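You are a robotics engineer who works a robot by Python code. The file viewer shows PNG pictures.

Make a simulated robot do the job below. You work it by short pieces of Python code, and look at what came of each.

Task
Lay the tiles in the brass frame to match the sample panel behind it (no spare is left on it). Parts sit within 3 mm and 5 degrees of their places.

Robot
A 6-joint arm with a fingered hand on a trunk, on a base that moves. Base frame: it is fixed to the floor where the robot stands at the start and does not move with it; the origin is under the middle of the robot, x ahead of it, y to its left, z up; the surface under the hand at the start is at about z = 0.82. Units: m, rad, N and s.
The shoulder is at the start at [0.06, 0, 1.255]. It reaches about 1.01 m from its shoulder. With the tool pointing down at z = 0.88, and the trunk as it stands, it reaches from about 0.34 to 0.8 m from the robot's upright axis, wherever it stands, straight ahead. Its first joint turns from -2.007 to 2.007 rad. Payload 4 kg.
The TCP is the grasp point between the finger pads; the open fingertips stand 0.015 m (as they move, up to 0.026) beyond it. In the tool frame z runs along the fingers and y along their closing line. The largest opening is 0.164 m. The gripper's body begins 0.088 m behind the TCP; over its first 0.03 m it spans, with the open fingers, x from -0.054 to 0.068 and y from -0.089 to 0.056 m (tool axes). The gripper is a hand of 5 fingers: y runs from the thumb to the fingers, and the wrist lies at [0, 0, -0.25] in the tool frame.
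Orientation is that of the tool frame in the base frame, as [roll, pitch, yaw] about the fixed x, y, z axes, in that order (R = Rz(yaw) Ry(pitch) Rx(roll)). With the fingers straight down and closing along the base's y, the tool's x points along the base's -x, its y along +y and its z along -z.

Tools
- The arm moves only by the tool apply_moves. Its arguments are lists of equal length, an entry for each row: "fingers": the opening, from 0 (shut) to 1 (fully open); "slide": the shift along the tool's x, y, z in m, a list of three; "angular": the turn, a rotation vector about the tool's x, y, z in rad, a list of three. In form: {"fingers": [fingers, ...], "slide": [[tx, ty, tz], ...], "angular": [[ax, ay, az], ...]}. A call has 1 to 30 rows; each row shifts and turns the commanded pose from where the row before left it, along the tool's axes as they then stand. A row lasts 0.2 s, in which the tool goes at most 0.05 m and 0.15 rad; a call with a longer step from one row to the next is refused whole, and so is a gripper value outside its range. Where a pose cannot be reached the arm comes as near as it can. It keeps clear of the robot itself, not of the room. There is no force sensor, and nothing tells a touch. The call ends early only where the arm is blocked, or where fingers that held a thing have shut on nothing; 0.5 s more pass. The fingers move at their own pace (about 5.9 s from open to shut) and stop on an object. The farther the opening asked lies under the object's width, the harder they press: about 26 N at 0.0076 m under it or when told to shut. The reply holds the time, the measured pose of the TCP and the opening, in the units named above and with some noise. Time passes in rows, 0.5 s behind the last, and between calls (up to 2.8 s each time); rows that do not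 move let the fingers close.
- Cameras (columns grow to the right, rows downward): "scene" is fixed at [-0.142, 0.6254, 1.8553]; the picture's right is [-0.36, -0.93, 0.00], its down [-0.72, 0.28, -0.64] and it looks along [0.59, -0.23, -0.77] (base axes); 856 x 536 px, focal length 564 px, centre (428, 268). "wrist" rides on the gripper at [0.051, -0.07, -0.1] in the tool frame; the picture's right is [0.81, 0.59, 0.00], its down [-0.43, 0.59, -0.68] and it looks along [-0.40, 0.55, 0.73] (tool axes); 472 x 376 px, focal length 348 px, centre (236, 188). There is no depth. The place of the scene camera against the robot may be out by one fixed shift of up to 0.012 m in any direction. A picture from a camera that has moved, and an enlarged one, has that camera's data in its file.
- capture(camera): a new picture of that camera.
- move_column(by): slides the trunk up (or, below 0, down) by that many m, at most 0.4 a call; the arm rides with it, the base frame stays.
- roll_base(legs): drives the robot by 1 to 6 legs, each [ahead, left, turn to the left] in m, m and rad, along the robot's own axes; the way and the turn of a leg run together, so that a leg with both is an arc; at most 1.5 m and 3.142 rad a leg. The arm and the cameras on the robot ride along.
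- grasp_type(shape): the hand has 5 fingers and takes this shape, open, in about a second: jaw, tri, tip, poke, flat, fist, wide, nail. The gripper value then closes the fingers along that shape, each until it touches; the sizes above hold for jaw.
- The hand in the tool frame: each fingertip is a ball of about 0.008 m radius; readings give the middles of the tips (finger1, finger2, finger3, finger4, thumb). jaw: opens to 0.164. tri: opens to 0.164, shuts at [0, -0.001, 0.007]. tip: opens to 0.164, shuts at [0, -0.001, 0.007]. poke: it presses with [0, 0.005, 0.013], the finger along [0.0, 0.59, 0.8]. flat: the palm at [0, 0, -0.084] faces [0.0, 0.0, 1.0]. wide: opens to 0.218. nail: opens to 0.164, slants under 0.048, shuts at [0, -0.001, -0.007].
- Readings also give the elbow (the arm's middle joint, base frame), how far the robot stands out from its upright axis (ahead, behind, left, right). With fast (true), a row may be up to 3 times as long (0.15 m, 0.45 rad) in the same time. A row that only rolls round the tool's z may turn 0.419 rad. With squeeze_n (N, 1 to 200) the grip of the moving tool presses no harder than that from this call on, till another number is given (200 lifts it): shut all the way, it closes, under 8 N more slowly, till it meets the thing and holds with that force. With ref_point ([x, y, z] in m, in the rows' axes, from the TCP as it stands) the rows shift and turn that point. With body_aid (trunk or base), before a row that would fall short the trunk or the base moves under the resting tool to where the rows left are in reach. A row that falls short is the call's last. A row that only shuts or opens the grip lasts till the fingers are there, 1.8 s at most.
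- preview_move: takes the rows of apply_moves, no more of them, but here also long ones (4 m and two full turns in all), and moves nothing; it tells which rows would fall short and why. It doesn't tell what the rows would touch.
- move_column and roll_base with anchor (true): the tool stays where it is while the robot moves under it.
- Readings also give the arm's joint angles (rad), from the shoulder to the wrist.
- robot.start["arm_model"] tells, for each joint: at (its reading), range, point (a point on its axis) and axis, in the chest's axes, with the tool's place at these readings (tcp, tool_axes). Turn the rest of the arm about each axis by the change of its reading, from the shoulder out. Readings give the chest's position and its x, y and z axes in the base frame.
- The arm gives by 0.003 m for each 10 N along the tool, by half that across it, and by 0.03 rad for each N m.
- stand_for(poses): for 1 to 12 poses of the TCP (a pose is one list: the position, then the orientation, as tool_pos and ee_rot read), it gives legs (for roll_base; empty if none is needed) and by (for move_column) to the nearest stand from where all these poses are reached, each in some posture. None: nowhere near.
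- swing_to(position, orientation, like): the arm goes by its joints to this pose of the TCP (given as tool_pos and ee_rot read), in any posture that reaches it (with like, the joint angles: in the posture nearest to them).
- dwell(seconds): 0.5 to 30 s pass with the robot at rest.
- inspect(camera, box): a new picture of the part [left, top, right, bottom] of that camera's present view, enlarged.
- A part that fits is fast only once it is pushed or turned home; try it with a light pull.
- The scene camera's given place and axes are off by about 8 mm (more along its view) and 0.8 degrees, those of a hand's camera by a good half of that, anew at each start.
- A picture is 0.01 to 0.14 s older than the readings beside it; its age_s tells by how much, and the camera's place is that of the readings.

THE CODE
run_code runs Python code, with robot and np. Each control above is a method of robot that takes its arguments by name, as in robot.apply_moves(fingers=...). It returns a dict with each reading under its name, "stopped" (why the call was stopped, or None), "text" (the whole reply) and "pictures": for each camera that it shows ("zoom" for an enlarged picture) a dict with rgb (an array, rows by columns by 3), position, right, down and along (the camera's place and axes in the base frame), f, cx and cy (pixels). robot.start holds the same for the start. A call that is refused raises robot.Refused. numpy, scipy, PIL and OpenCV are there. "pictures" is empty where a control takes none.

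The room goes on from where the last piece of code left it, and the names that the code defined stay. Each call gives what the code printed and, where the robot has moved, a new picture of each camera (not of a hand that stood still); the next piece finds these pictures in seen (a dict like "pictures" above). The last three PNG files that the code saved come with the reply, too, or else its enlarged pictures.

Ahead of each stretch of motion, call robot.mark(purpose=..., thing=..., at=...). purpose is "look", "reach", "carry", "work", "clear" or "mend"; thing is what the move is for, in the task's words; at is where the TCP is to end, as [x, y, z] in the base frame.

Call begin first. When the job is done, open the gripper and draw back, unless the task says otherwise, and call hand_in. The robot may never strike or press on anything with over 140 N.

Request:
begin()

```text
The code runs in /workdir/runs/start0.
clock: 0.0
tool_pos: [0.4596, 0.1387, 1.1075]
ee_rot: [-3.14, -0.002, 3.14]
opening: 0.1639
shape: jaw
fingertips: [[0.085, -0.0278, 0.0078], [0.0528, 0.0724, 0.0073], [-0.0533, 0.0732, 0.0077], [-0.0854, -0.0278, 0.0066], [0.0003, -0.0899, 0.008]]
joint angles: [-0.332, 0.157, 0.0, 2.14, 0.0, 0.843, -1.239]
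elbow: [0.1488, 0.0323, 1.5986]
trunk travel left (down, up): [-0.783, 0.207]
robot x, y, heading: [0.0018, -0.0014, 0.004]
stands out: [0.557, 0.308, 0.308, 0.308]
chest position: [0.0009, 0.0025, 1.2557]
chest axes: [[1.0, 0.0, -0.0009], [0.0, 1.0, -0.0013], [0.0009, 0.0013, 1.0]]
at 0 s; pictures: scene, wrist
```

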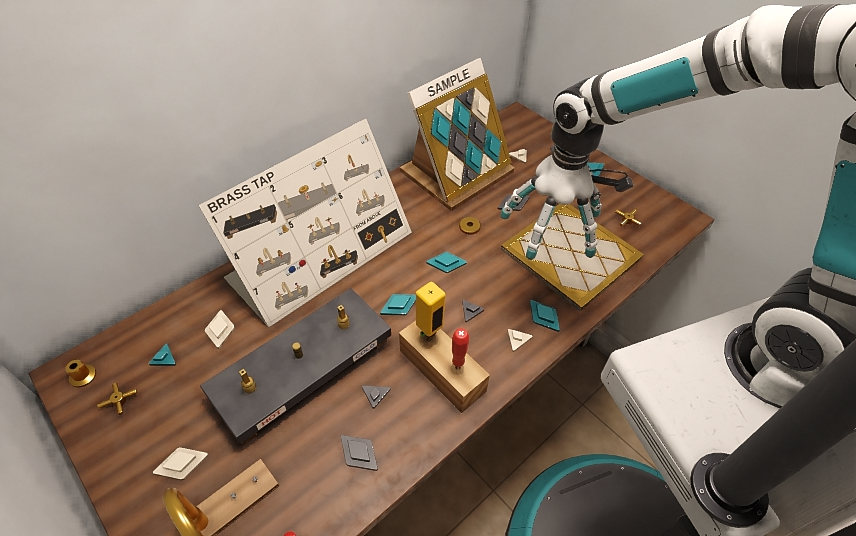

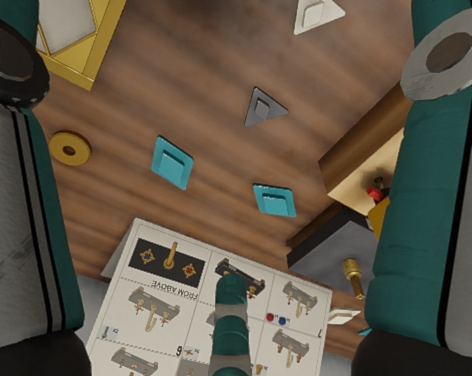

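```python
import numpy as np, json
from PIL import Image
s=robot.start
for k,v in s.items():
    if k!='pictures': print(k,v)
for k,p in s['pictures'].items():
    print(k,{a:b for a,b in p.items() if a!='rgb'})
r=robot.inspect(camera='scene',box=[395,50,545,210])
Image.fromarray(r['pictures']['zoom']['rgb']).save('a.png'); print(r['text'])
print({a:b for a,b in r['pictures']['zoom'].items() if a!='rgb'}, r['pictures']['zoom']['rgb'].shape)
z_sample=r['pictures']['zoom']
r=robot.inspect(camera='scene',box=[490,180,660,320])
Image.fromarray(r['pictures']['zoom']['rgb']).save('b.png')
z_frame=r['pictures']['zoom']
r=robot.inspect(camera='scene',box=[480,120,660,250])
Image.fromarray(r['pictures']['zoom']['rgb']).save('c.png')
```

```text
stopped None
text clock: 0.0
tool_pos: [0.4596, 0.1387, 1.1075]
ee_rot: [-3.14, -0.002, 3.14]
opening: 0.1639
shape: jaw
fingertips: [[0.085, -0.0278, 0.0078], [0.0528, 0.0724, 0.0073], [-0.0533, 0.0732, 0.0077], [-0.0854, -0.0278, 0.0066], [0.0003, -0.0899, 0.008]]
joint angles: [-0.332, 0.157, 0.0, 2.14, 0.0, 0.843, -1.239]
elbow: [0.1488, 0.0323, 1.5986]
trunk travel left (down, up): [-0.783, 0.207]
robot x, y, heading: [0.0018, -0.0014, 0.004]
stands out: [0.557, 0.308, 0.308, 0.308]
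chest position: [0.0009, 0.0025, 1.2557]
chest axes: [[1.0, 0.0, -0.0009], [0.0, 1.0, -0.0013], [0.0009, 0.0013, 1.0]]
clock 0.0
tool_pos [0.4596, 0.1387, 1.1075]
ee_rot [-3.14, -0.002, 3.14]
opening 0.1639
shape jaw
fingertips [[0.085, -0.0278, 0.0078], [0.0528, 0.0724, 0.0073], [-0.0533, 0.0732, 0.0077], [-0.0854, -0.0278, 0.0066], [0.0003, -0.0899, 0.008]]
joint angles [-0.332, 0.157, 0.0, 2.14, 0.0, 0.843, -1.239]
elbow [0.1488, 0.0323, 1.5986]
trunk travel left (down, up) [-0.783, 0.207]
robot x, y, heading [0.0018, -0.0014, 0.004]
stands out [0.557, 0.308, 0.308, 0.308]
chest position [0.0009, 0.0025, 1.2557]
chest axes [[1.0, 0.0, -0.0009], [0.0, 1.0, -0.0013], [0.0009, 0.0013, 1.0]]
arm_model {'at': [-0.33126, 0.1576, 0.0, 2.14012, 0.00017, 0.84387, -1.23971], 'range': [[-1.95477, 1.95477], [-0.31416, 2.70526], [0.0, 0.0], [0.03491, 2.56563], [-2.86234, 2.86234], [-1.41372, 1.41372], [-3.00197, 3.00197]], 'point': [[0.0589, -0.0015, -0.0996], [0.0588, -0.0016, 0.0004], [0.0744, 0.0036, 0.1049], [0.1472, 0.0285, 0.3428], [0.2632, 0.0684, 0.2861], [0.4576, 0.1354, 0.1037], [0.4576, 0.1355, 0.0337]], 'axis': [[0.0009, 0.0013, -1.0], [-0.3253, 0.9456, 0.0009], [0.0, 0.0, 0.0], [-0.3253, 0.9456, 0.0009], [0.7072, 0.2439, -0.6636], [-0.3251, 0.9457, 0.0011], [0.001, 0.0015, -1.0]], 'slides': [False, False, False, False, False, False, False], 'tcp': [0.4578, 0.1358, -0.1463], 'tool_axes': [[-1.0, -0.0001, -0.001], [-0.0001, 1.0, 0.0015], [0.001, 0.0015, -1.0]]}
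scene {'position': array([-0.142 ,  0.6254,  1.8553]), 'right': array([-0.3628, -0.9319,  0.    ]), 'down': array([-0.7197,  0.2802, -0.6352]), 'along': array([ 0.592 , -0.2304, -0.7723]), 'f': 564.5, 'cx': 428.0, 'cy': 268.0, 'age_s': 0.079}
wrist {'position': array([0.4082, 0.0679, 1.2085]), 'right': array([-8.081e-01,  5.890e-01,  1.000e-04]), 'down': array([0.434 , 0.5954, 0.6762]), 'along': array([ 0.3982,  0.5465, -0.7367]), 'f': 348.4, 'cx': 236.0, 'cy': 188.0, 'age_s': 0.04}
3.35 times; it has an f, cx and cy of its own
{'position': array([-0.142 ,  0.6254,  1.8553]), 'right': array([-0.3628, -0.9319,  0.    ]), 'down': array([-0.7197,  0.2802, -0.6352]), 'along': array([ 0.592 , -0.2304, -0.7723]), 'f': 1891.2, 'cx': 287.3, 'cy': 730.3, 'age_s': 0.079} (536, 856, 3)
at 0 s; pictures: a.png, b.png, c.png
```

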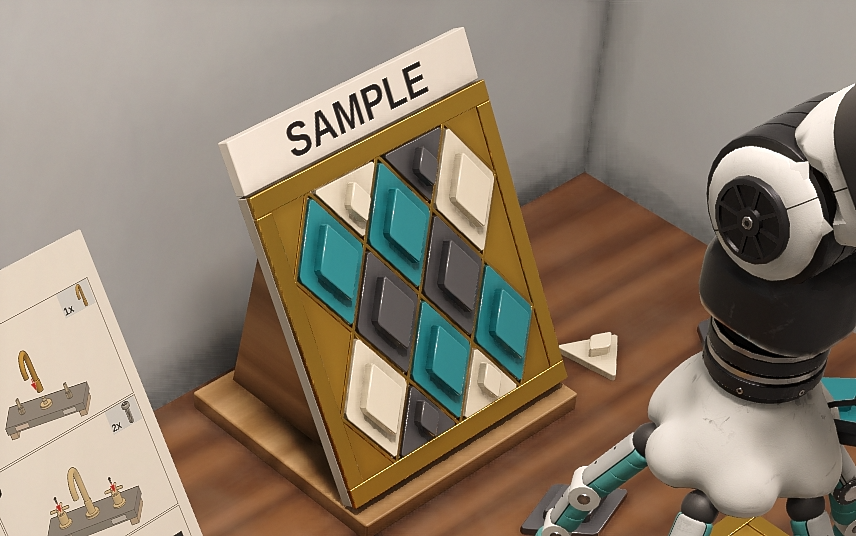

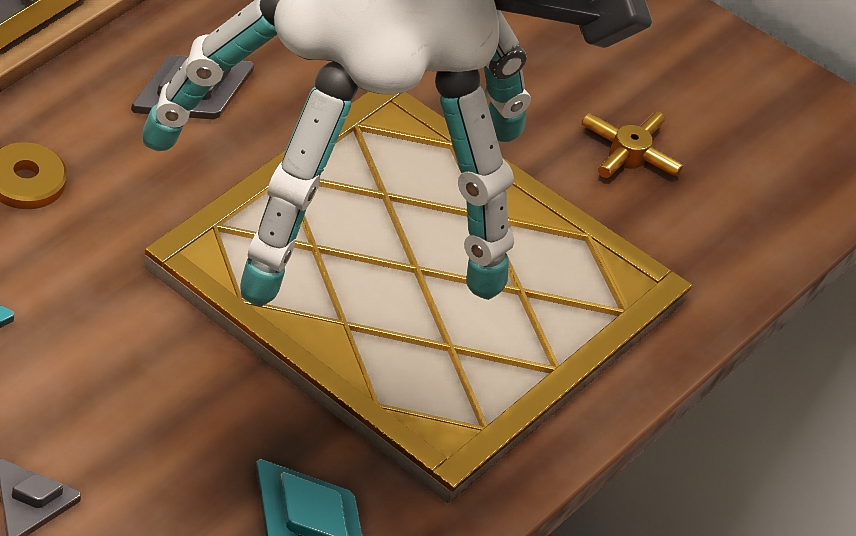

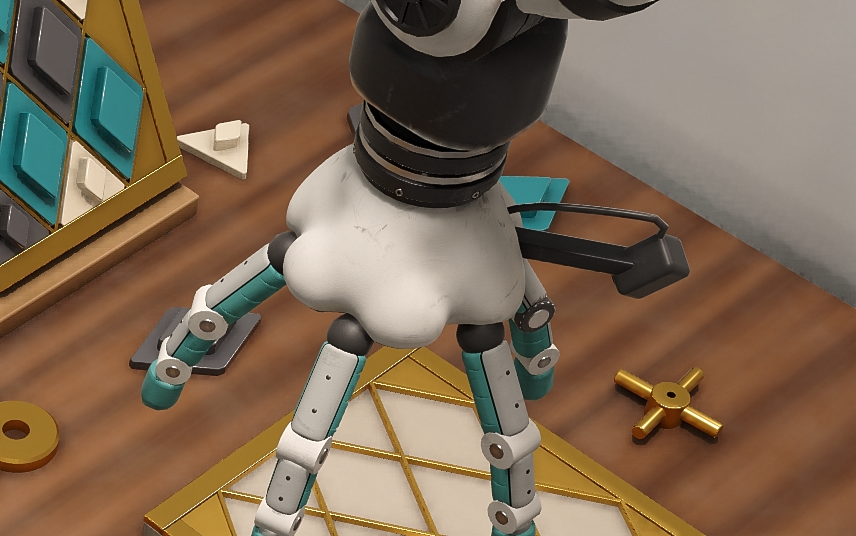

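```python
import pickle
def zoom(cam,box,name=None):
    r=robot.inspect(camera=cam,box=box); p=r['pictures']['zoom']
    if name: Image.fromarray(p['rgb']).save(name)
    return p
z1=zoom('scene',[370,235,580,366],'a.png')
z2=zoom('scene',[120,290,420,490],'b.png')
z3=zoom('scene',[410,85,520,190],'c.png')
```

```text
at 0 s; pictures: a.png, b.png, c.png
```

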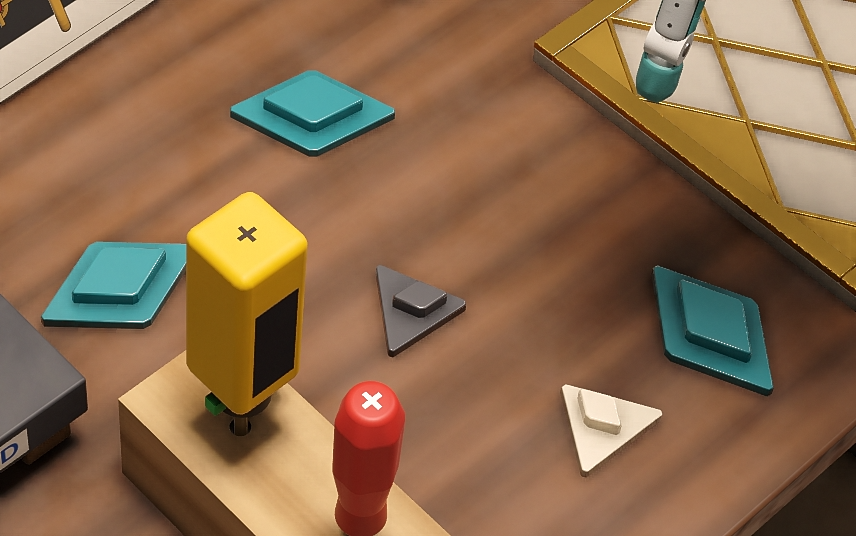

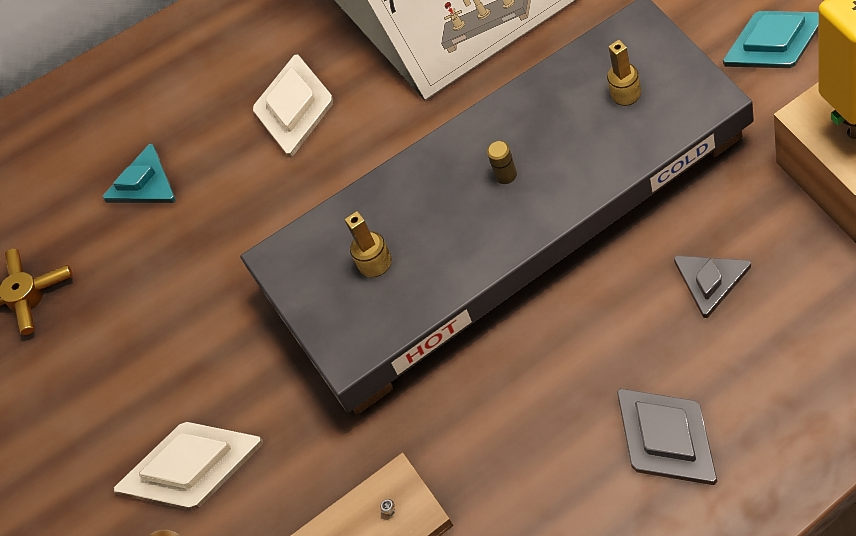

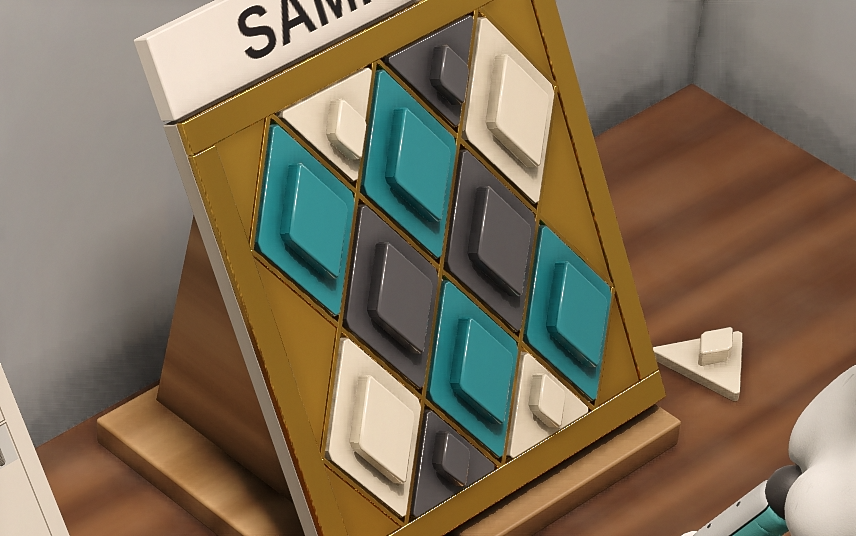

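```python
import cv2
from scipy.spatial.transform import Rotation as Rot
def camR(p): return np.array([p['right'],p['down'],p['along']]).T
def proj(p,P):
    P=np.asarray(P,float); q=(P-p['position'])@camR(p)
    return np.stack([p['cx']+p['f']*q[...,0]/q[...,2],p['cy']+p['f']*q[...,1]/q[...,2]],-1)
def ray(p,uv):
    uv=np.asarray(uv,float)
    d=np.stack([(uv[...,0]-p['cx'])/p['f'],(uv[...,1]-p['cy'])/p['f'],np.ones(uv.shape[:-1])],-1)
    return d@camR(p).T
def back(p,uv,z):
    d=ray(p,uv); t=(z-p['position'][2])/d[...,2]
    return p['position']+d*t[...,None]
def mosaic(cam,S=5,region=None):
    base=robot.capture(camera=cam)['pictures'][cam]
    H,W=base['rgb'].shape[:2]
    out=cv2.resize(base['rgb'],(W*S,H*S),interpolation=cv2.INTER_CUBIC)
    w,h=W/S,H/S
    x0,y0,x1,y1=region or (0,0,W,H)
    nx=max(1,int(np.ceil((x1-x0-4)/(w-4)))); ny=max(1,int(np.ceil((y1-y0-4)/(h-4))))
    for x in np.linspace(x0,max(x0,x1-w),nx):
        for y in np.linspace(y0,max(y0,y1-h),ny):
            xx=min(x,W-w); yy=min(y,H-h)
            p=zoom(cam,[int(round(xx)),int(round(yy)),int(round(xx+w)),int(round(yy+h))])
            k=base['f']*S/p['f']
            # continuous coords (pixel centre at +0.5)
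            M=np.array([[k,0,base['cx']*S-0.5+k*(0.5-p['cx'])],[0,k,base['cy']*S-0.5+k*(0.5-p['cy'])]])
            im=cv2.warpAffine(p['rgb'],M,(W*S,H*S),flags=cv2.INTER_LINEAR)
            m=cv2.warpAffine(np.full(p['rgb'].shape[:2],255,np.uint8),M,(W*S,H*S))==255
            out[m]=im[m]
    q=dict(base); q.update(rgb=out,f=base['f']*S,cx=base['cx']*S-0.5,cy=base['cy']*S-0.5)
    return q
def ortho(p,xr,yr,z,res=0.0005):
    # picture: up = +x, left = +y
    xs=np.arange(xr[1],xr[0],-res); ys=np.arange(yr[1],yr[0],-res)
    X,Y=np.meshgrid(xs,ys,indexing='ij')
    uv=proj(p,np.stack([X,Y,np.full_like(X,z)],-1)).astype(np.float32)
    return cv2.remap(p['rgb'],uv[...,0],uv[...,1],cv2.INTER_LINEAR)
def grid(im,xr,yr,res,step=0.05):
    im=im.copy()
    for x in np.arange(np.ceil(xr[0]/step)*step,xr[1],step):
        r=int(round((xr[1]-x)/res)); cv2.line(im,(0,r),(12,r),(255,255,0),1); cv2.putText(im,'%.2f'%x,(14,r+4),0,0.4,(255,255,0),1)
        for y in np.arange(np.ceil(yr[0]/step)*step,yr[1],step):
            c=int(round((yr[1]-y)/res)); cv2.circle(im,(c,r),1,(255,255,0),-1)
    for y in np.arange(np.ceil(yr[0]/step)*step,yr[1],step):
        c=int(round((yr[1]-y)/res)); cv2.line(im,(c,0),(c,12),(255,255,0),1); cv2.putText(im,'%.2f'%y,(c-16,26),0,0.4,(255,255,0),1)
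    return im
import time; t=time.time()
S0=mosaic('scene',6,(0,40,730,536))
W0=mosaic('wrist',4)
print(time.time()-t)
xr,yr=(0.3,0.95),(-0.55,0.95)
Image.fromarray(grid(ortho(S0,xr,yr,0.823,0.001),xr,yr,0.001,0.1)).save('a.png')
Image.fromarray(W0['rgb']).save('b.png')
Image.fromarray(grid(ortho(W0,xr,yr,0.823,0.001),xr,yr,0.001,0.1)).save('c.png')
```

```text
52.3768265247345
at 0 s; pictures: a.png, b.png, c.png
```

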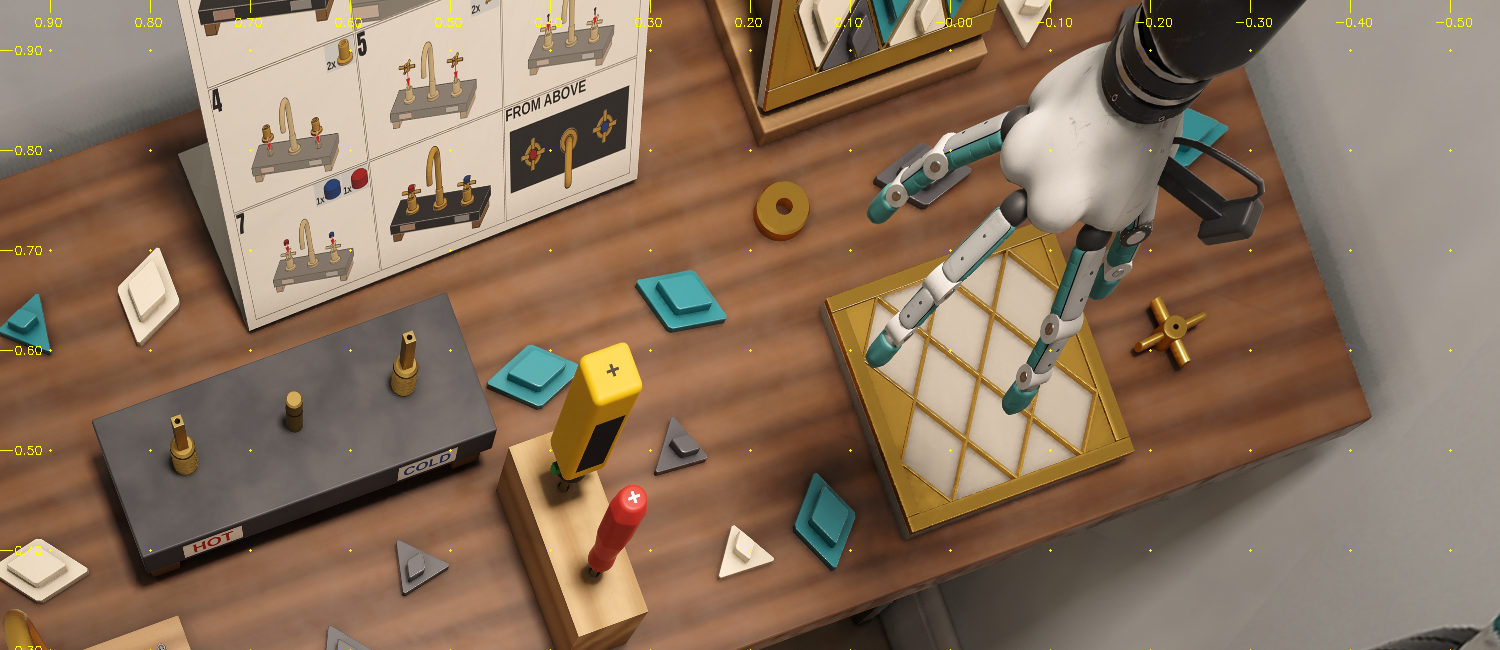

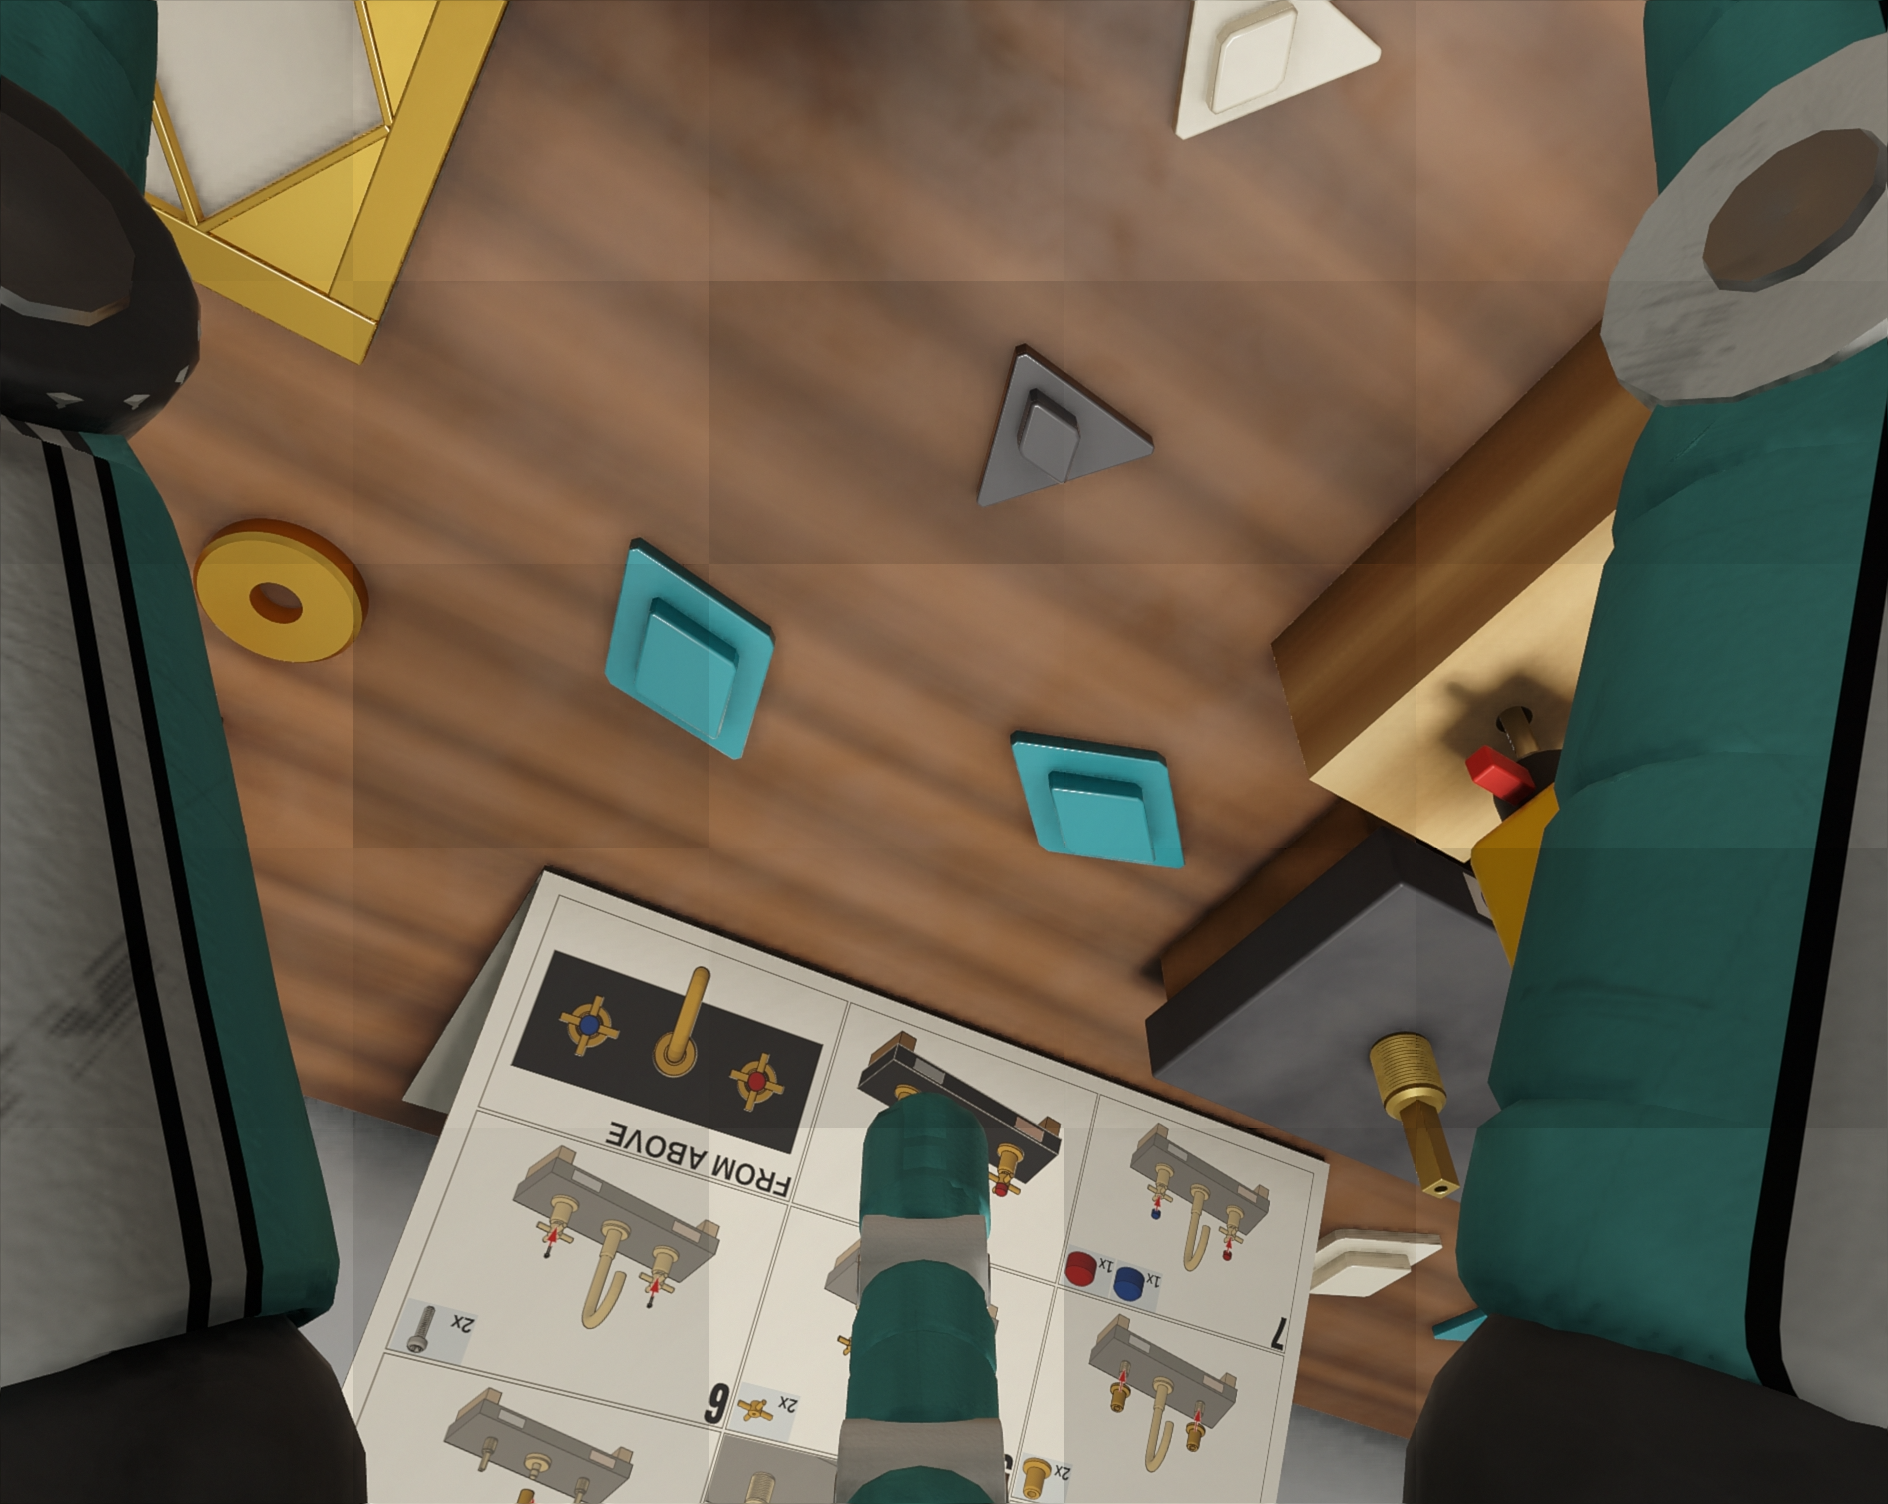

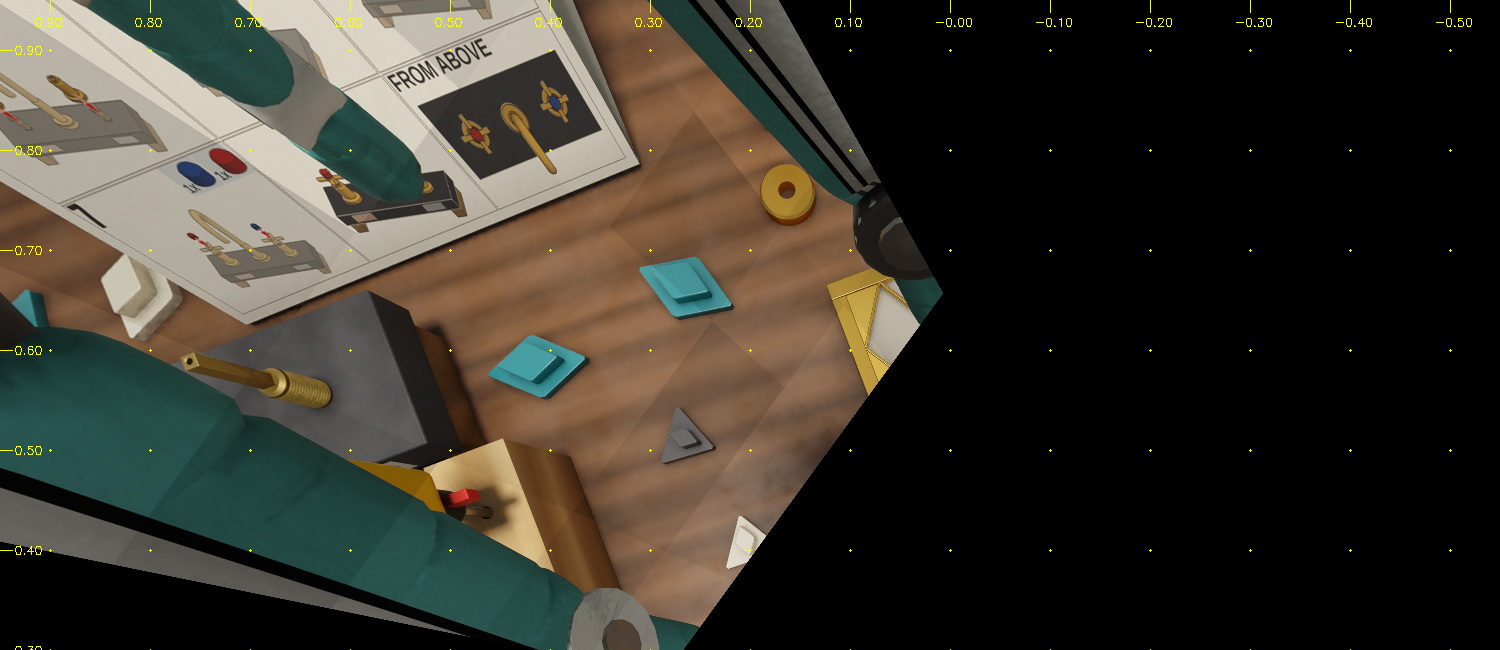

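```python
def crop(p,box,k=1):
    x0,y0,x1,y1=[int(round(b)) for b in box]
    x0=max(x0,0);y0=max(y0,0)
    im=p['rgb'][y0:y1,x0:x1]
    im=cv2.resize(im,None,fx=k,fy=k,interpolation=cv2.INTER_CUBIC if k>=1 else cv2.INTER_AREA)
    q=dict(p); q.update(rgb=im,f=p['f']*k,cx=(p['cx']-x0+0.5)*k-0.5,cy=(p['cy']-y0+0.5)*k-0.5); return q
def around(p,P,h,k=1):
    u,v=proj(p,P); return crop(p,[u-h,v-h,u+h,v+h],k)
def save(im,n): Image.fromarray(im).save(n)
a=around(S0,[0.43,0.125,0.823],140,2.5); b=around(S0,[0.395,0.205,0.823],100,3.5)
save(np.hstack([a['rgb'],b['rgb']]),'a.png')
xr,yr=(0.38,0.76),(-0.21,0.16)
save(grid(ortho(S0,xr,yr,0.833,0.00033),xr,yr,0.00033,0.05),'b.png')
z=zoom('scene',[480,290,856,536],'c.png')
```

```text
at 0 s; pictures: a.png, b.png, c.png
```

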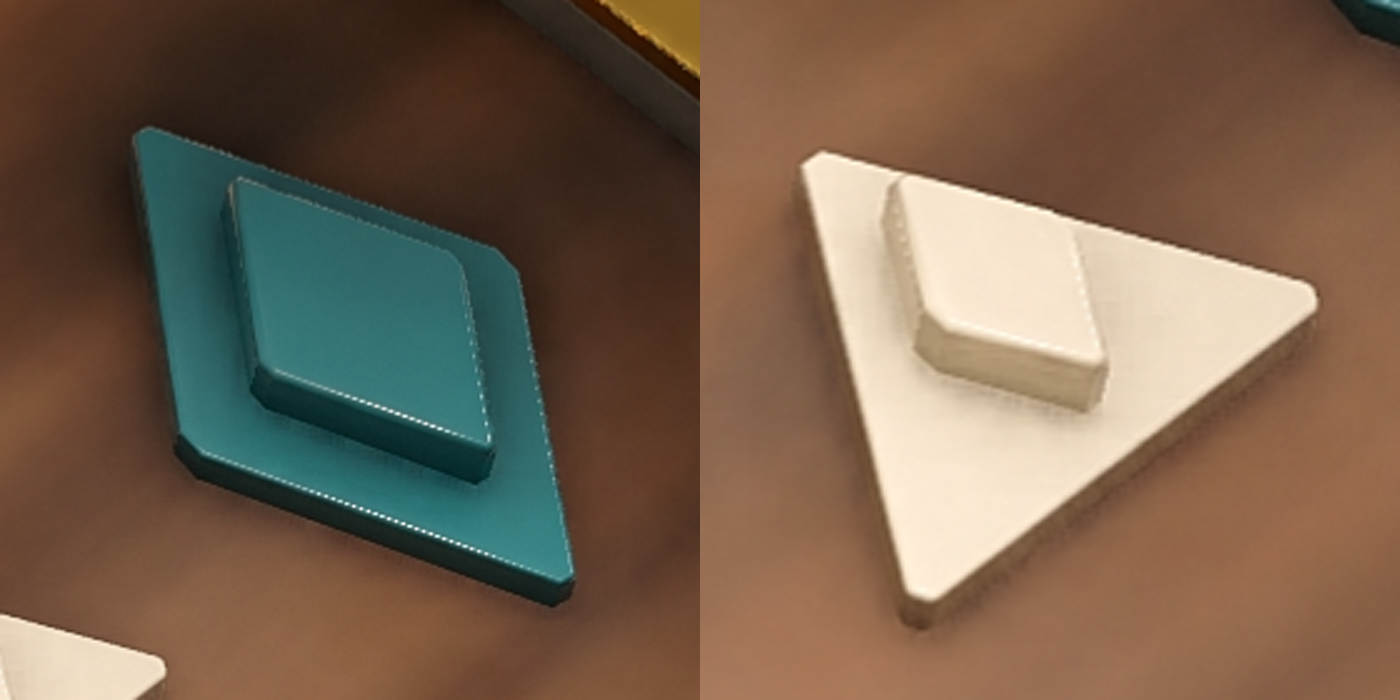

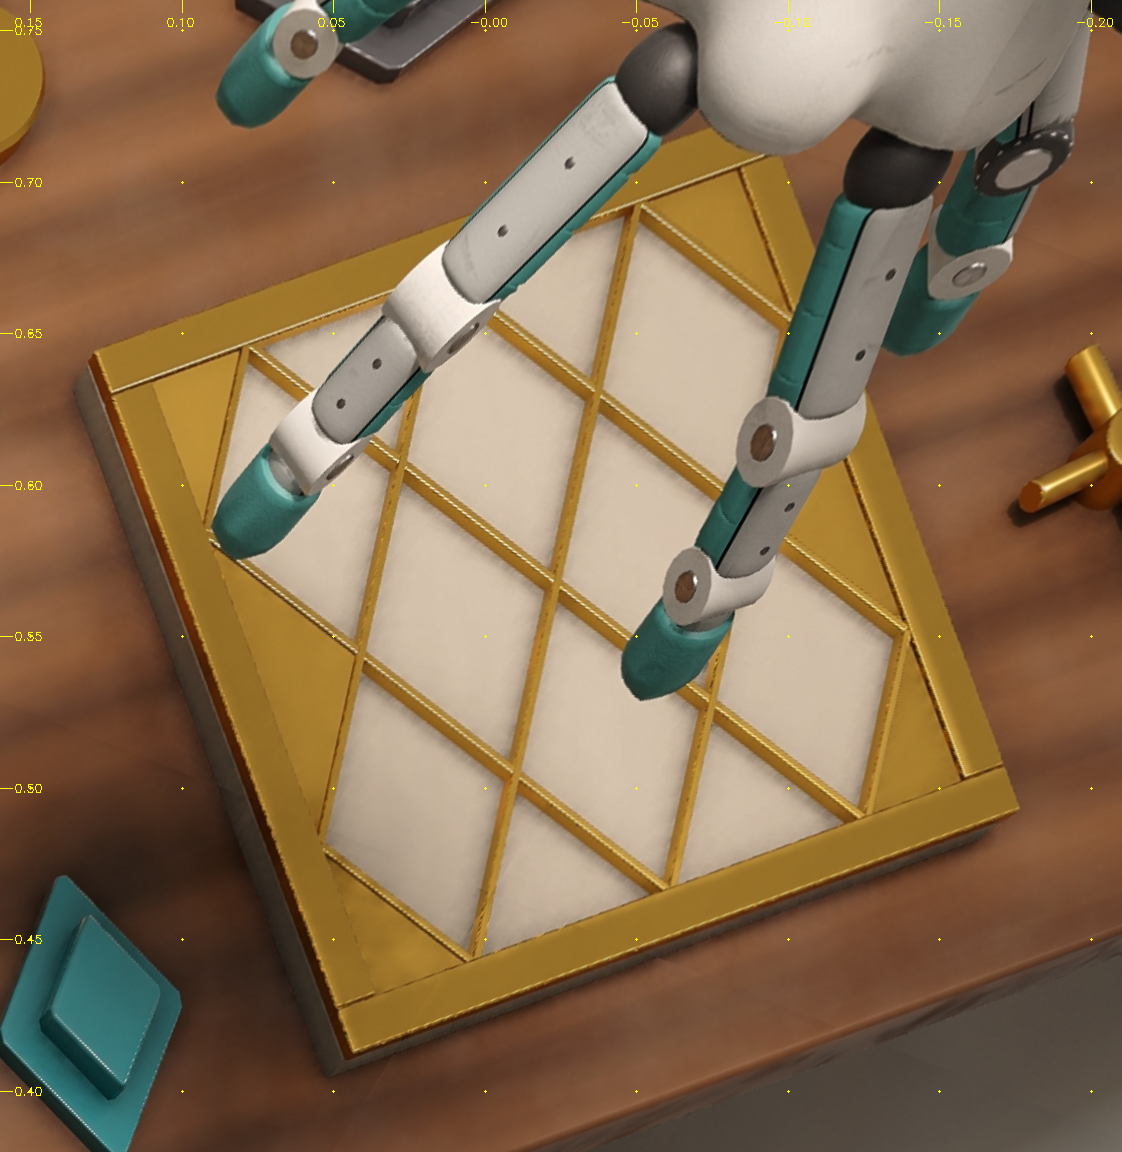

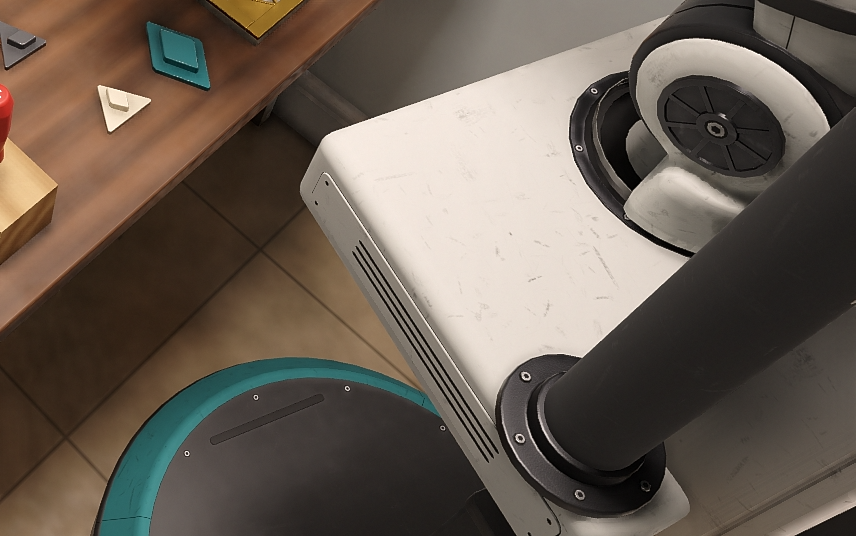

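```python
for i in range(5):
    t=time.time(); r=robot.capture(camera='wrist'); p=r['pictures']['wrist']
    print(time.time()-t,[k for k in r],{a:b for a,b in p.items() if a!='rgb'})
print(r['text'])
print([m for m in dir(robot) if not m.startswith('_')])
r=robot.preview_move(fingers=[1],slide=[[0,0,0.1]],angular=[[0,0,0]]); print(r)
for z in (1.0,1.1,1.15): print(back(s['pictures']['scene'],[[622,349],[612,375],[790,350]],z))
print(back(s['pictures']['scene'],[[597,343],[600,335]],0.0))
```

```text
0.5961799621582031 ['stopped', 'text', 'taken', 'pictures'] {'position': array([0.4082, 0.0679, 1.2085]), 'right': array([-8.081e-01,  5.890e-01,  1.000e-04]), 'down': array([0.434 , 0.5954, 0.6762]), 'along': array([ 0.3982,  0.5465, -0.7367]), 'f': 348.4, 'cx': 236.0, 'cy': 188.0, 'age_s': 0.04}
0.19312334060668945 ['stopped', 'text', 'taken', 'pictures'] {'position': array([0.4082, 0.0679, 1.2085]), 'right': array([-8.081e-01,  5.890e-01,  1.000e-04]), 'down': array([0.434 , 0.5954, 0.6762]), 'along': array([ 0.3982,  0.5465, -0.7367]), 'f': 348.4, 'cx': 236.0, 'cy': 188.0, 'age_s': 0.04}
0.18276047706604004 ['stopped', 'text', 'taken', 'pictures'] {'position': array([0.4082, 0.0679, 1.2085]), 'right': array([-8.081e-01,  5.890e-01,  1.000e-04]), 'down': array([0.434 , 0.5954, 0.6762]), 'along': array([ 0.3982,  0.5465, -0.7367]), 'f': 348.4, 'cx': 236.0, 'cy': 188.0, 'age_s': 0.04}
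0.19386672973632812 ['stopped', 'text', 'taken', 'pictures'] {'position': array([0.4082, 0.0679, 1.2085]), 'right': array([-8.081e-01,  5.890e-01,  1.000e-04]), 'down': array([0.434 , 0.5954, 0.6762]), 'along': array([ 0.3982,  0.5465, -0.7367]), 'f': 348.4, 'cx': 236.0, 'cy': 188.0, 'age_s': 0.04}
0.18973278999328613 ['stopped', 'text', 'taken', 'pictures'] {'position': array([0.4082, 0.0679, 1.2085]), 'right': array([-8.081e-01,  5.890e-01,  1.000e-04]), 'down': array([0.434 , 0.5954, 0.6762]), 'along': array([ 0.3982,  0.5465, -0.7367]), 'f': 348.4, 'cx': 236.0, 'cy': 188.0, 'age_s': 0.04}
taken
['Refused', 'start']
{'stopped': None, 'text': 'every row is in reach\nfingertips at the last pose, as now bent (base frame): [[0.374, 0.11, 1.001], [0.406, 0.211, 1.001], [0.512, 0.211, 1.001], [0.544, 0.11, 1.001], [0.459, 0.048, 1.001]]', 'every row is in reach': '', 'fingertips at the last pose, as now bent (base frame)': [[0.374, 0.11, 1.001], [0.406, 0.211, 1.001], [0.512, 0.211, 1.001], [0.544, 0.11, 1.001], [0.459, 0.048, 1.001]], 'pictures': {}}
[[ 0.218614    0.11975766  1.        ]
 [ 0.18119385  0.16451064  1.        ]
 [ 0.11006872 -0.15346089  1.        ]]
[[ 0.17645172  0.17887637  1.1       ]
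 [ 0.14340666  0.21839692  1.1       ]
 [ 0.08059734 -0.062398    1.1       ]]
[[ 0.15537058  0.20843573  1.15      ]
 [ 0.12451306  0.24534006  1.15      ]
 [ 0.06586165 -0.01686655  1.15      ]]
[[ 0.69776412 -0.39714443  0.        ]
 [ 0.72478507 -0.42753357  0.        ]]
at 0 s; pictures: scene, wrist
```

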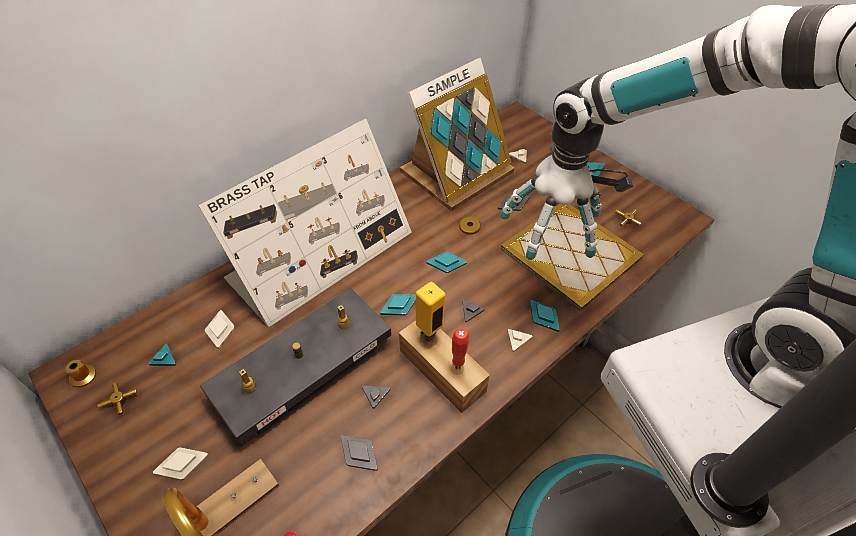

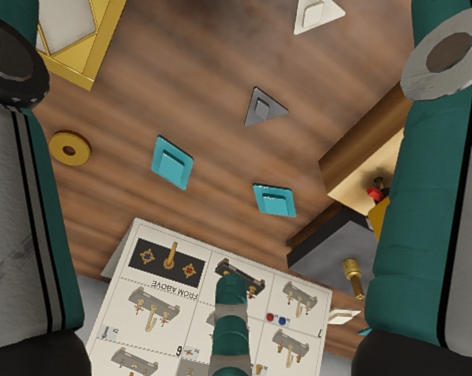

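```python
lib=r'''
import numpy as np, cv2
from scipy.optimize import least_squares
from scipy.ndimage import map_coordinates, gaussian_filter1d
from scipy.spatial.transform import Rotation as Rot
def rhomb(a,b,cx=0,cy=0): return np.array([[cx+a,cy],[cx,cy+b],[cx-a,cy],[cx,cy-b]])
def prism_edges(poly,z0,z1,tag,n=8,lo=0.16,hi=0.84,inward=False,bottom=True):
    # rows: point(3), tangent(3), wall normal(3), is_bottom, tag
    p=poly; q=np.roll(poly,-1,0); d=q-p; t=d/np.linalg.norm(d,axis=1)[:,None]
    nn=np.stack([t[:,1],-t[:,0]],1)*(-1 if inward else 1)
    s=np.linspace(lo,hi,n); pts=(p[:,None]+d[:,None]*s[None,:,None]).reshape(-1,2)
    t=np.repeat(t,n,0); nn=np.repeat(nn,n,0); o=np.ones((len(pts),1))
    out=[np.hstack([pts,o*z1,t,o*0,nn,o*0,o*0,o*tag])]
    if bottom: out.append(np.hstack([pts,o*z0,t,o*0,nn,o*0,o,o*tag]))
    return np.vstack(out)
def polys(kind,G):
    if kind=='D': g=G['gD']; return rhomb(g[0],g[1]),rhomb(g[2],g[3])
    g=G['gT']; return np.array([[g[0],0],[-g[1],g[2]],[-g[1],-g[2]]]),rhomb(g[3],g[4])
# frame: x away from the robot, y to the left
DC={'1L':(1,2),'1M':(1,0),'1R':(1,-2),'2L':(0,1),'2R':(0,-1),'3L':(-1,2),'3M':(-1,0),'3R':(-1,-2)}
TC={'0L':(2,1),'0R':(2,-1),'4L':(-2,1),'4R':(-2,-1)}
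def cellpolys(G):
    A,B,w,zf,zr,ox,oy,zo,ix=G['gF']
    h=A*B/np.hypot(A,B); k=(h-w/2)/h; out={}
    for c,(i,j) in DC.items(): out[c]=rhomb(A*k,B*k,i*A,j*B)
    for c,(i,j) in TC.items():
        sg=np.sign(i); xb=ix; hw=B*k*(1-(2*A-xb)/(A*k))
        out[c]=np.array([[sg*(2*A-A*k),j*B],[sg*xb,j*B-sg*hw],[sg*xb,j*B+sg*hw]])
    return out
def model(kind,G):
    if kind in 'DT':
        pl,bo=polys(kind,G); hp,hb=G['gH']
        return np.vstack([prism_edges(pl,0,hp,0,10,0.13,0.87),prism_edges(bo,hp,hp+hb,1,6,0.22,0.78)])
    A,B,w,zf,zr,ox,oy,zo,ix=G['gF']; E=[]
    for i,(c,pp) in enumerate(cellpolys(G).items()):
        e=prism_edges(pp,zf,zr,10+i,5,0.2,0.8,inward=True); E.append(e)
    E.append(prism_edges(np.array([[ox,oy],[-ox,oy],[-ox,-oy],[ox,-oy]]),0,zo,2,16,0.04,0.96,bottom=False))
    return np.vstack(E)
def objRT(o,G):
    v=G['o_'+o]
    if len(v)==3: return Rot.from_rotvec([0,0,v[2]]).as_matrix(),np.array([v[0],v[1],G['z0'][0]+(G['gF'][3] if o.endswith('p') else 0)])
    return Rot.from_euler('xyz',[v[4],v[5],v[2]]).as_matrix(),np.array([v[0],v[1],v[3]])
def kindof(o): return 'F' if o[0]=='F' else ('D' if o[0].isupper() else 'T')
def camR(p): return np.array([p['right'],p['down'],p['along']]).T
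def corr(p,G):
    R=camR(p); u,_,vt=np.linalg.svd(R); R=u@vt
    c=G['c_'+p['cam']].copy()
    if 'v_'+p.get('name','') in G: c=c+G['v_'+p['name']]
    q=dict(p); q['position']=p['position']+R@c[:3]; R=R@Rot.from_rotvec(c[3:]).as_matrix()
    q['right'],q['down'],q['along']=R.T; return q
def proj(p,P):
    P=np.asarray(P,float); q=(P-p['position'])@camR(p); z=np.maximum(q[...,2],1e-3)
    return np.stack([p['cx']+p['f']*q[...,0]/z,p['cy']+p['f']*q[...,1]/z],-1)
def hull_of(o,G,q,which):
    R,T=objRT(o,G); pl,bo=polys(kindof(o),G); hp,hb=G['gH']
    pp,z0,z1=(pl,0,hp) if which==0 else (bo,hp,hp+hb)
    P=np.vstack([np.c_[pp,np.full(len(pp),z)] for z in (z0,z1)])@R.T+T
    if ((P-q['position'])@q['along']).min()<0.02: return None
    return cv2.convexHull(proj(q,P).astype(np.float32))
def observe(p,o,G,rng_mm=1.5,occl=(),thr=5):
    q=corr(p,G); k=kindof(o); E=model(k,G); R,T=objRT(o,G)
    P=E[:,:3]@R.T+T; t=E[:,3:6]@R.T; n=E[:,6:9]@R.T
    v=q['position']-P; dist=np.linalg.norm(v,axis=1); face=(n*v).sum(1)/dist
    isb=E[:,9]>0; tag=E[:,10]
    if k=='F': vis=np.where(isb,face>0.02,face<-0.02)
    else: vis=np.where(isb,face>0.06,(face<-0.02)|(face>0.3))
    uv=proj(q,P); tt=proj(q,P+t*1e-3)-uv; tt/=np.linalg.norm(tt,axis=1)[:,None]+1e-12; nn=np.stack([-tt[:,1],tt[:,0]],1)
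    depth=(P-q['position'])@q['along']; sc=q['f']/np.maximum(depth,0.02)*1e-3
    H,W=p['rgb'].shape[:2]; m=rng_mm*sc+4
    vis&=(depth>0.03)&(uv[:,0]>m)&(uv[:,0]<W-m)&(uv[:,1]>m)&(uv[:,1]<H-m)
    hulls=[(hull_of(x,G,q,w),None) for x in occl if x!=o for w in (0,1)]
    if k!='F': hulls.append((hull_of(o,G,q,1),0))
    out=[]
    for i in np.where(vis)[0]:
        if any(h is not None and (tg is None or tag[i]==tg) and cv2.pointPolygonTest(h,(float(uv[i,0]),float(uv[i,1])),True)>-0.7*sc[i] for h,tg in hulls): continue
        if p.get('mask') is not None and p['mask'][int(uv[i,1]),int(uv[i,0])]: continue
        r=rng_mm*sc[i]
        if k!='F' and face[i]>0.3: r=min(r,0.5*G['gH'][int(tag[i])]*1e3*sc[i]*face[i])
        r=max(r,2.0)
        ss=np.arange(-r-2,r+2.01,0.5); al=np.linspace(-1,1,7)*1.2*sc[i]
        pts=uv[i]+ss[:,None,None]*nn[i]+al[None,:,None]*tt[i]
        prof=cv2.remap(p['rgb'],pts[...,0].astype(np.float32),pts[...,1].astype(np.float32),cv2.INTER_LINEAR).astype(float).mean(1)
        if k=='F':
            sgn=np.sign((proj(q,P[i]+n[i]*1e-3)-uv[i])@nn[i])
            f=(prof[:,1]-prof[:,2]*1.0) if tag[i]==2 else (0.6*prof[:,0]-prof[:,2])
            g=-sgn*gaussian_filter1d(f,1.6,order=1)*2
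        else:
            g=np.linalg.norm(gaussian_filter1d(prof,1.6,axis=0,order=1),axis=1)*2
            if tag[i]==0 and (isb[i] or face[i]<0):   # outline: use colour more than brightness
                ch=prof/(prof.sum(1,keepdims=True)+20)*400
                g=np.linalg.norm(gaussian_filter1d(ch,1.6,axis=0,order=1),axis=1)*2+0.25*g
        j=np.argmax(g[4:-4])+4
        if g[j]<thr or g[j-1]>g[j] or g[j+1]>g[j]: continue
        d=0.5*(g[j-1]-g[j+1])/(g[j-1]-2*g[j]+g[j+1]-1e-9)
        out.append([i,*(uv[i]+(ss[j]+d*0.5)*nn[i]),*nn[i],sc[i]])
    return np.array(out).reshape(-1,6)
def resid(p,o,ob,G,cache=None):
    k=kindof(o)
    if cache is None: cache={}
    if k not in cache: cache[k]=model(k,G)
    if id(p) not in cache: cache[id(p)]=corr(p,G)
    R,T=objRT(o,G); P=cache[k][ob[:,0].astype(int),:3]@R.T+T
    return ((proj(cache[id(p)],P)-ob[:,1:3])*ob[:,3:5]).sum(1)/ob[:,5]
def solve(obs,G,free,priors={},extra=None,fs=0.25,cov=False):
    keys=list(free); sizes=[len(G[k]) for k in keys]; x0=np.concatenate([G[k] for k in keys])
    def un(x):
        H=dict(G); i=0
        for k,n in zip(keys,sizes): H[k]=x[i:i+n]; i+=n
        return H
    def f(dx):
        H=un(x0+dx*1e-3); c={}
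        r=np.concatenate([resid(p,o,ob,H,c) for p,o,ob in obs if len(ob)]+[np.zeros(0)])/fs
        r=np.sign(r)*np.sqrt(np.log1p(r*r))*0.6
        rr=[r]+[(H[k]-priors[k][0])/priors[k][1] for k in keys if k in priors]+[dx*1e-3]
        if extra: rr.append(extra(H))
        return np.concatenate(rr)
    s=least_squares(f,np.zeros(len(x0)),method='lm',max_nfev=25*(len(x0)+1),ftol=1e-5)
    G.update({k:v.copy() for k,v in un(x0+s.x*1e-3).items() if k in keys})
    if cov:
        sd=np.sqrt(np.diag(np.linalg.pinv(s.jac.T@s.jac))); i=0; out={}
        for k,n in zip(keys,sizes): out[k]=sd[i:i+n]; i+=n
        return out
'''
open('lib.py','w').write(lib); exec(lib)
np.set_printoptions(precision=4,suppress=True,linewidth=160)
S0.update(cam='scene',name='S0'); W0.update(cam='wrist',name='W0')
# hand-marked corners for first guesses
print(back(a,[[140,122],[512,255],[570,585],[180,450]],0.824)[:,:2])
print(back(a,[[232,175],[460,255],[492,447],[262,368]],0.832)[:,:2])
print(back(b,[[100,147],[635,290],[215,610]],0.824)[:,:2])
print(back(b,[[197,168],[372,222],[405,368],[230,315]],0.832)[:,:2])
print(proj(a,[[0.43,0.125,0.82],[0.43,0.125,0.83]]),proj(b,[[0.395,0.205,0.82],[0.395,0.205,0.83]]))
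xr,yr=(0.15,0.8),(0.4,1.1)
save(grid(ortho(S0,xr,yr,0.824,0.0007),xr,yr,0.0007,0.05),'a.png')
```

```text
[[0.4779 0.135 ]
 [0.436  0.0949]
 [0.3816 0.116 ]
 [0.4229 0.1574]]
[[0.4594 0.1306]
 [0.4343 0.1061]
 [0.4026 0.1186]
 [0.427  0.1431]]
[[0.4261 0.2183]
 [0.3905 0.1749]
 [0.3721 0.2322]]
[[0.4158 0.2133]
 [0.4034 0.1996]
 [0.3865 0.2045]
 [0.3986 0.2182]]
[[347.7542 361.3092]
 [358.5924 322.5624]] [[347.1381 366.0102]
 [359.4442 313.1855]]
at 0 s; pictures: a.png
```

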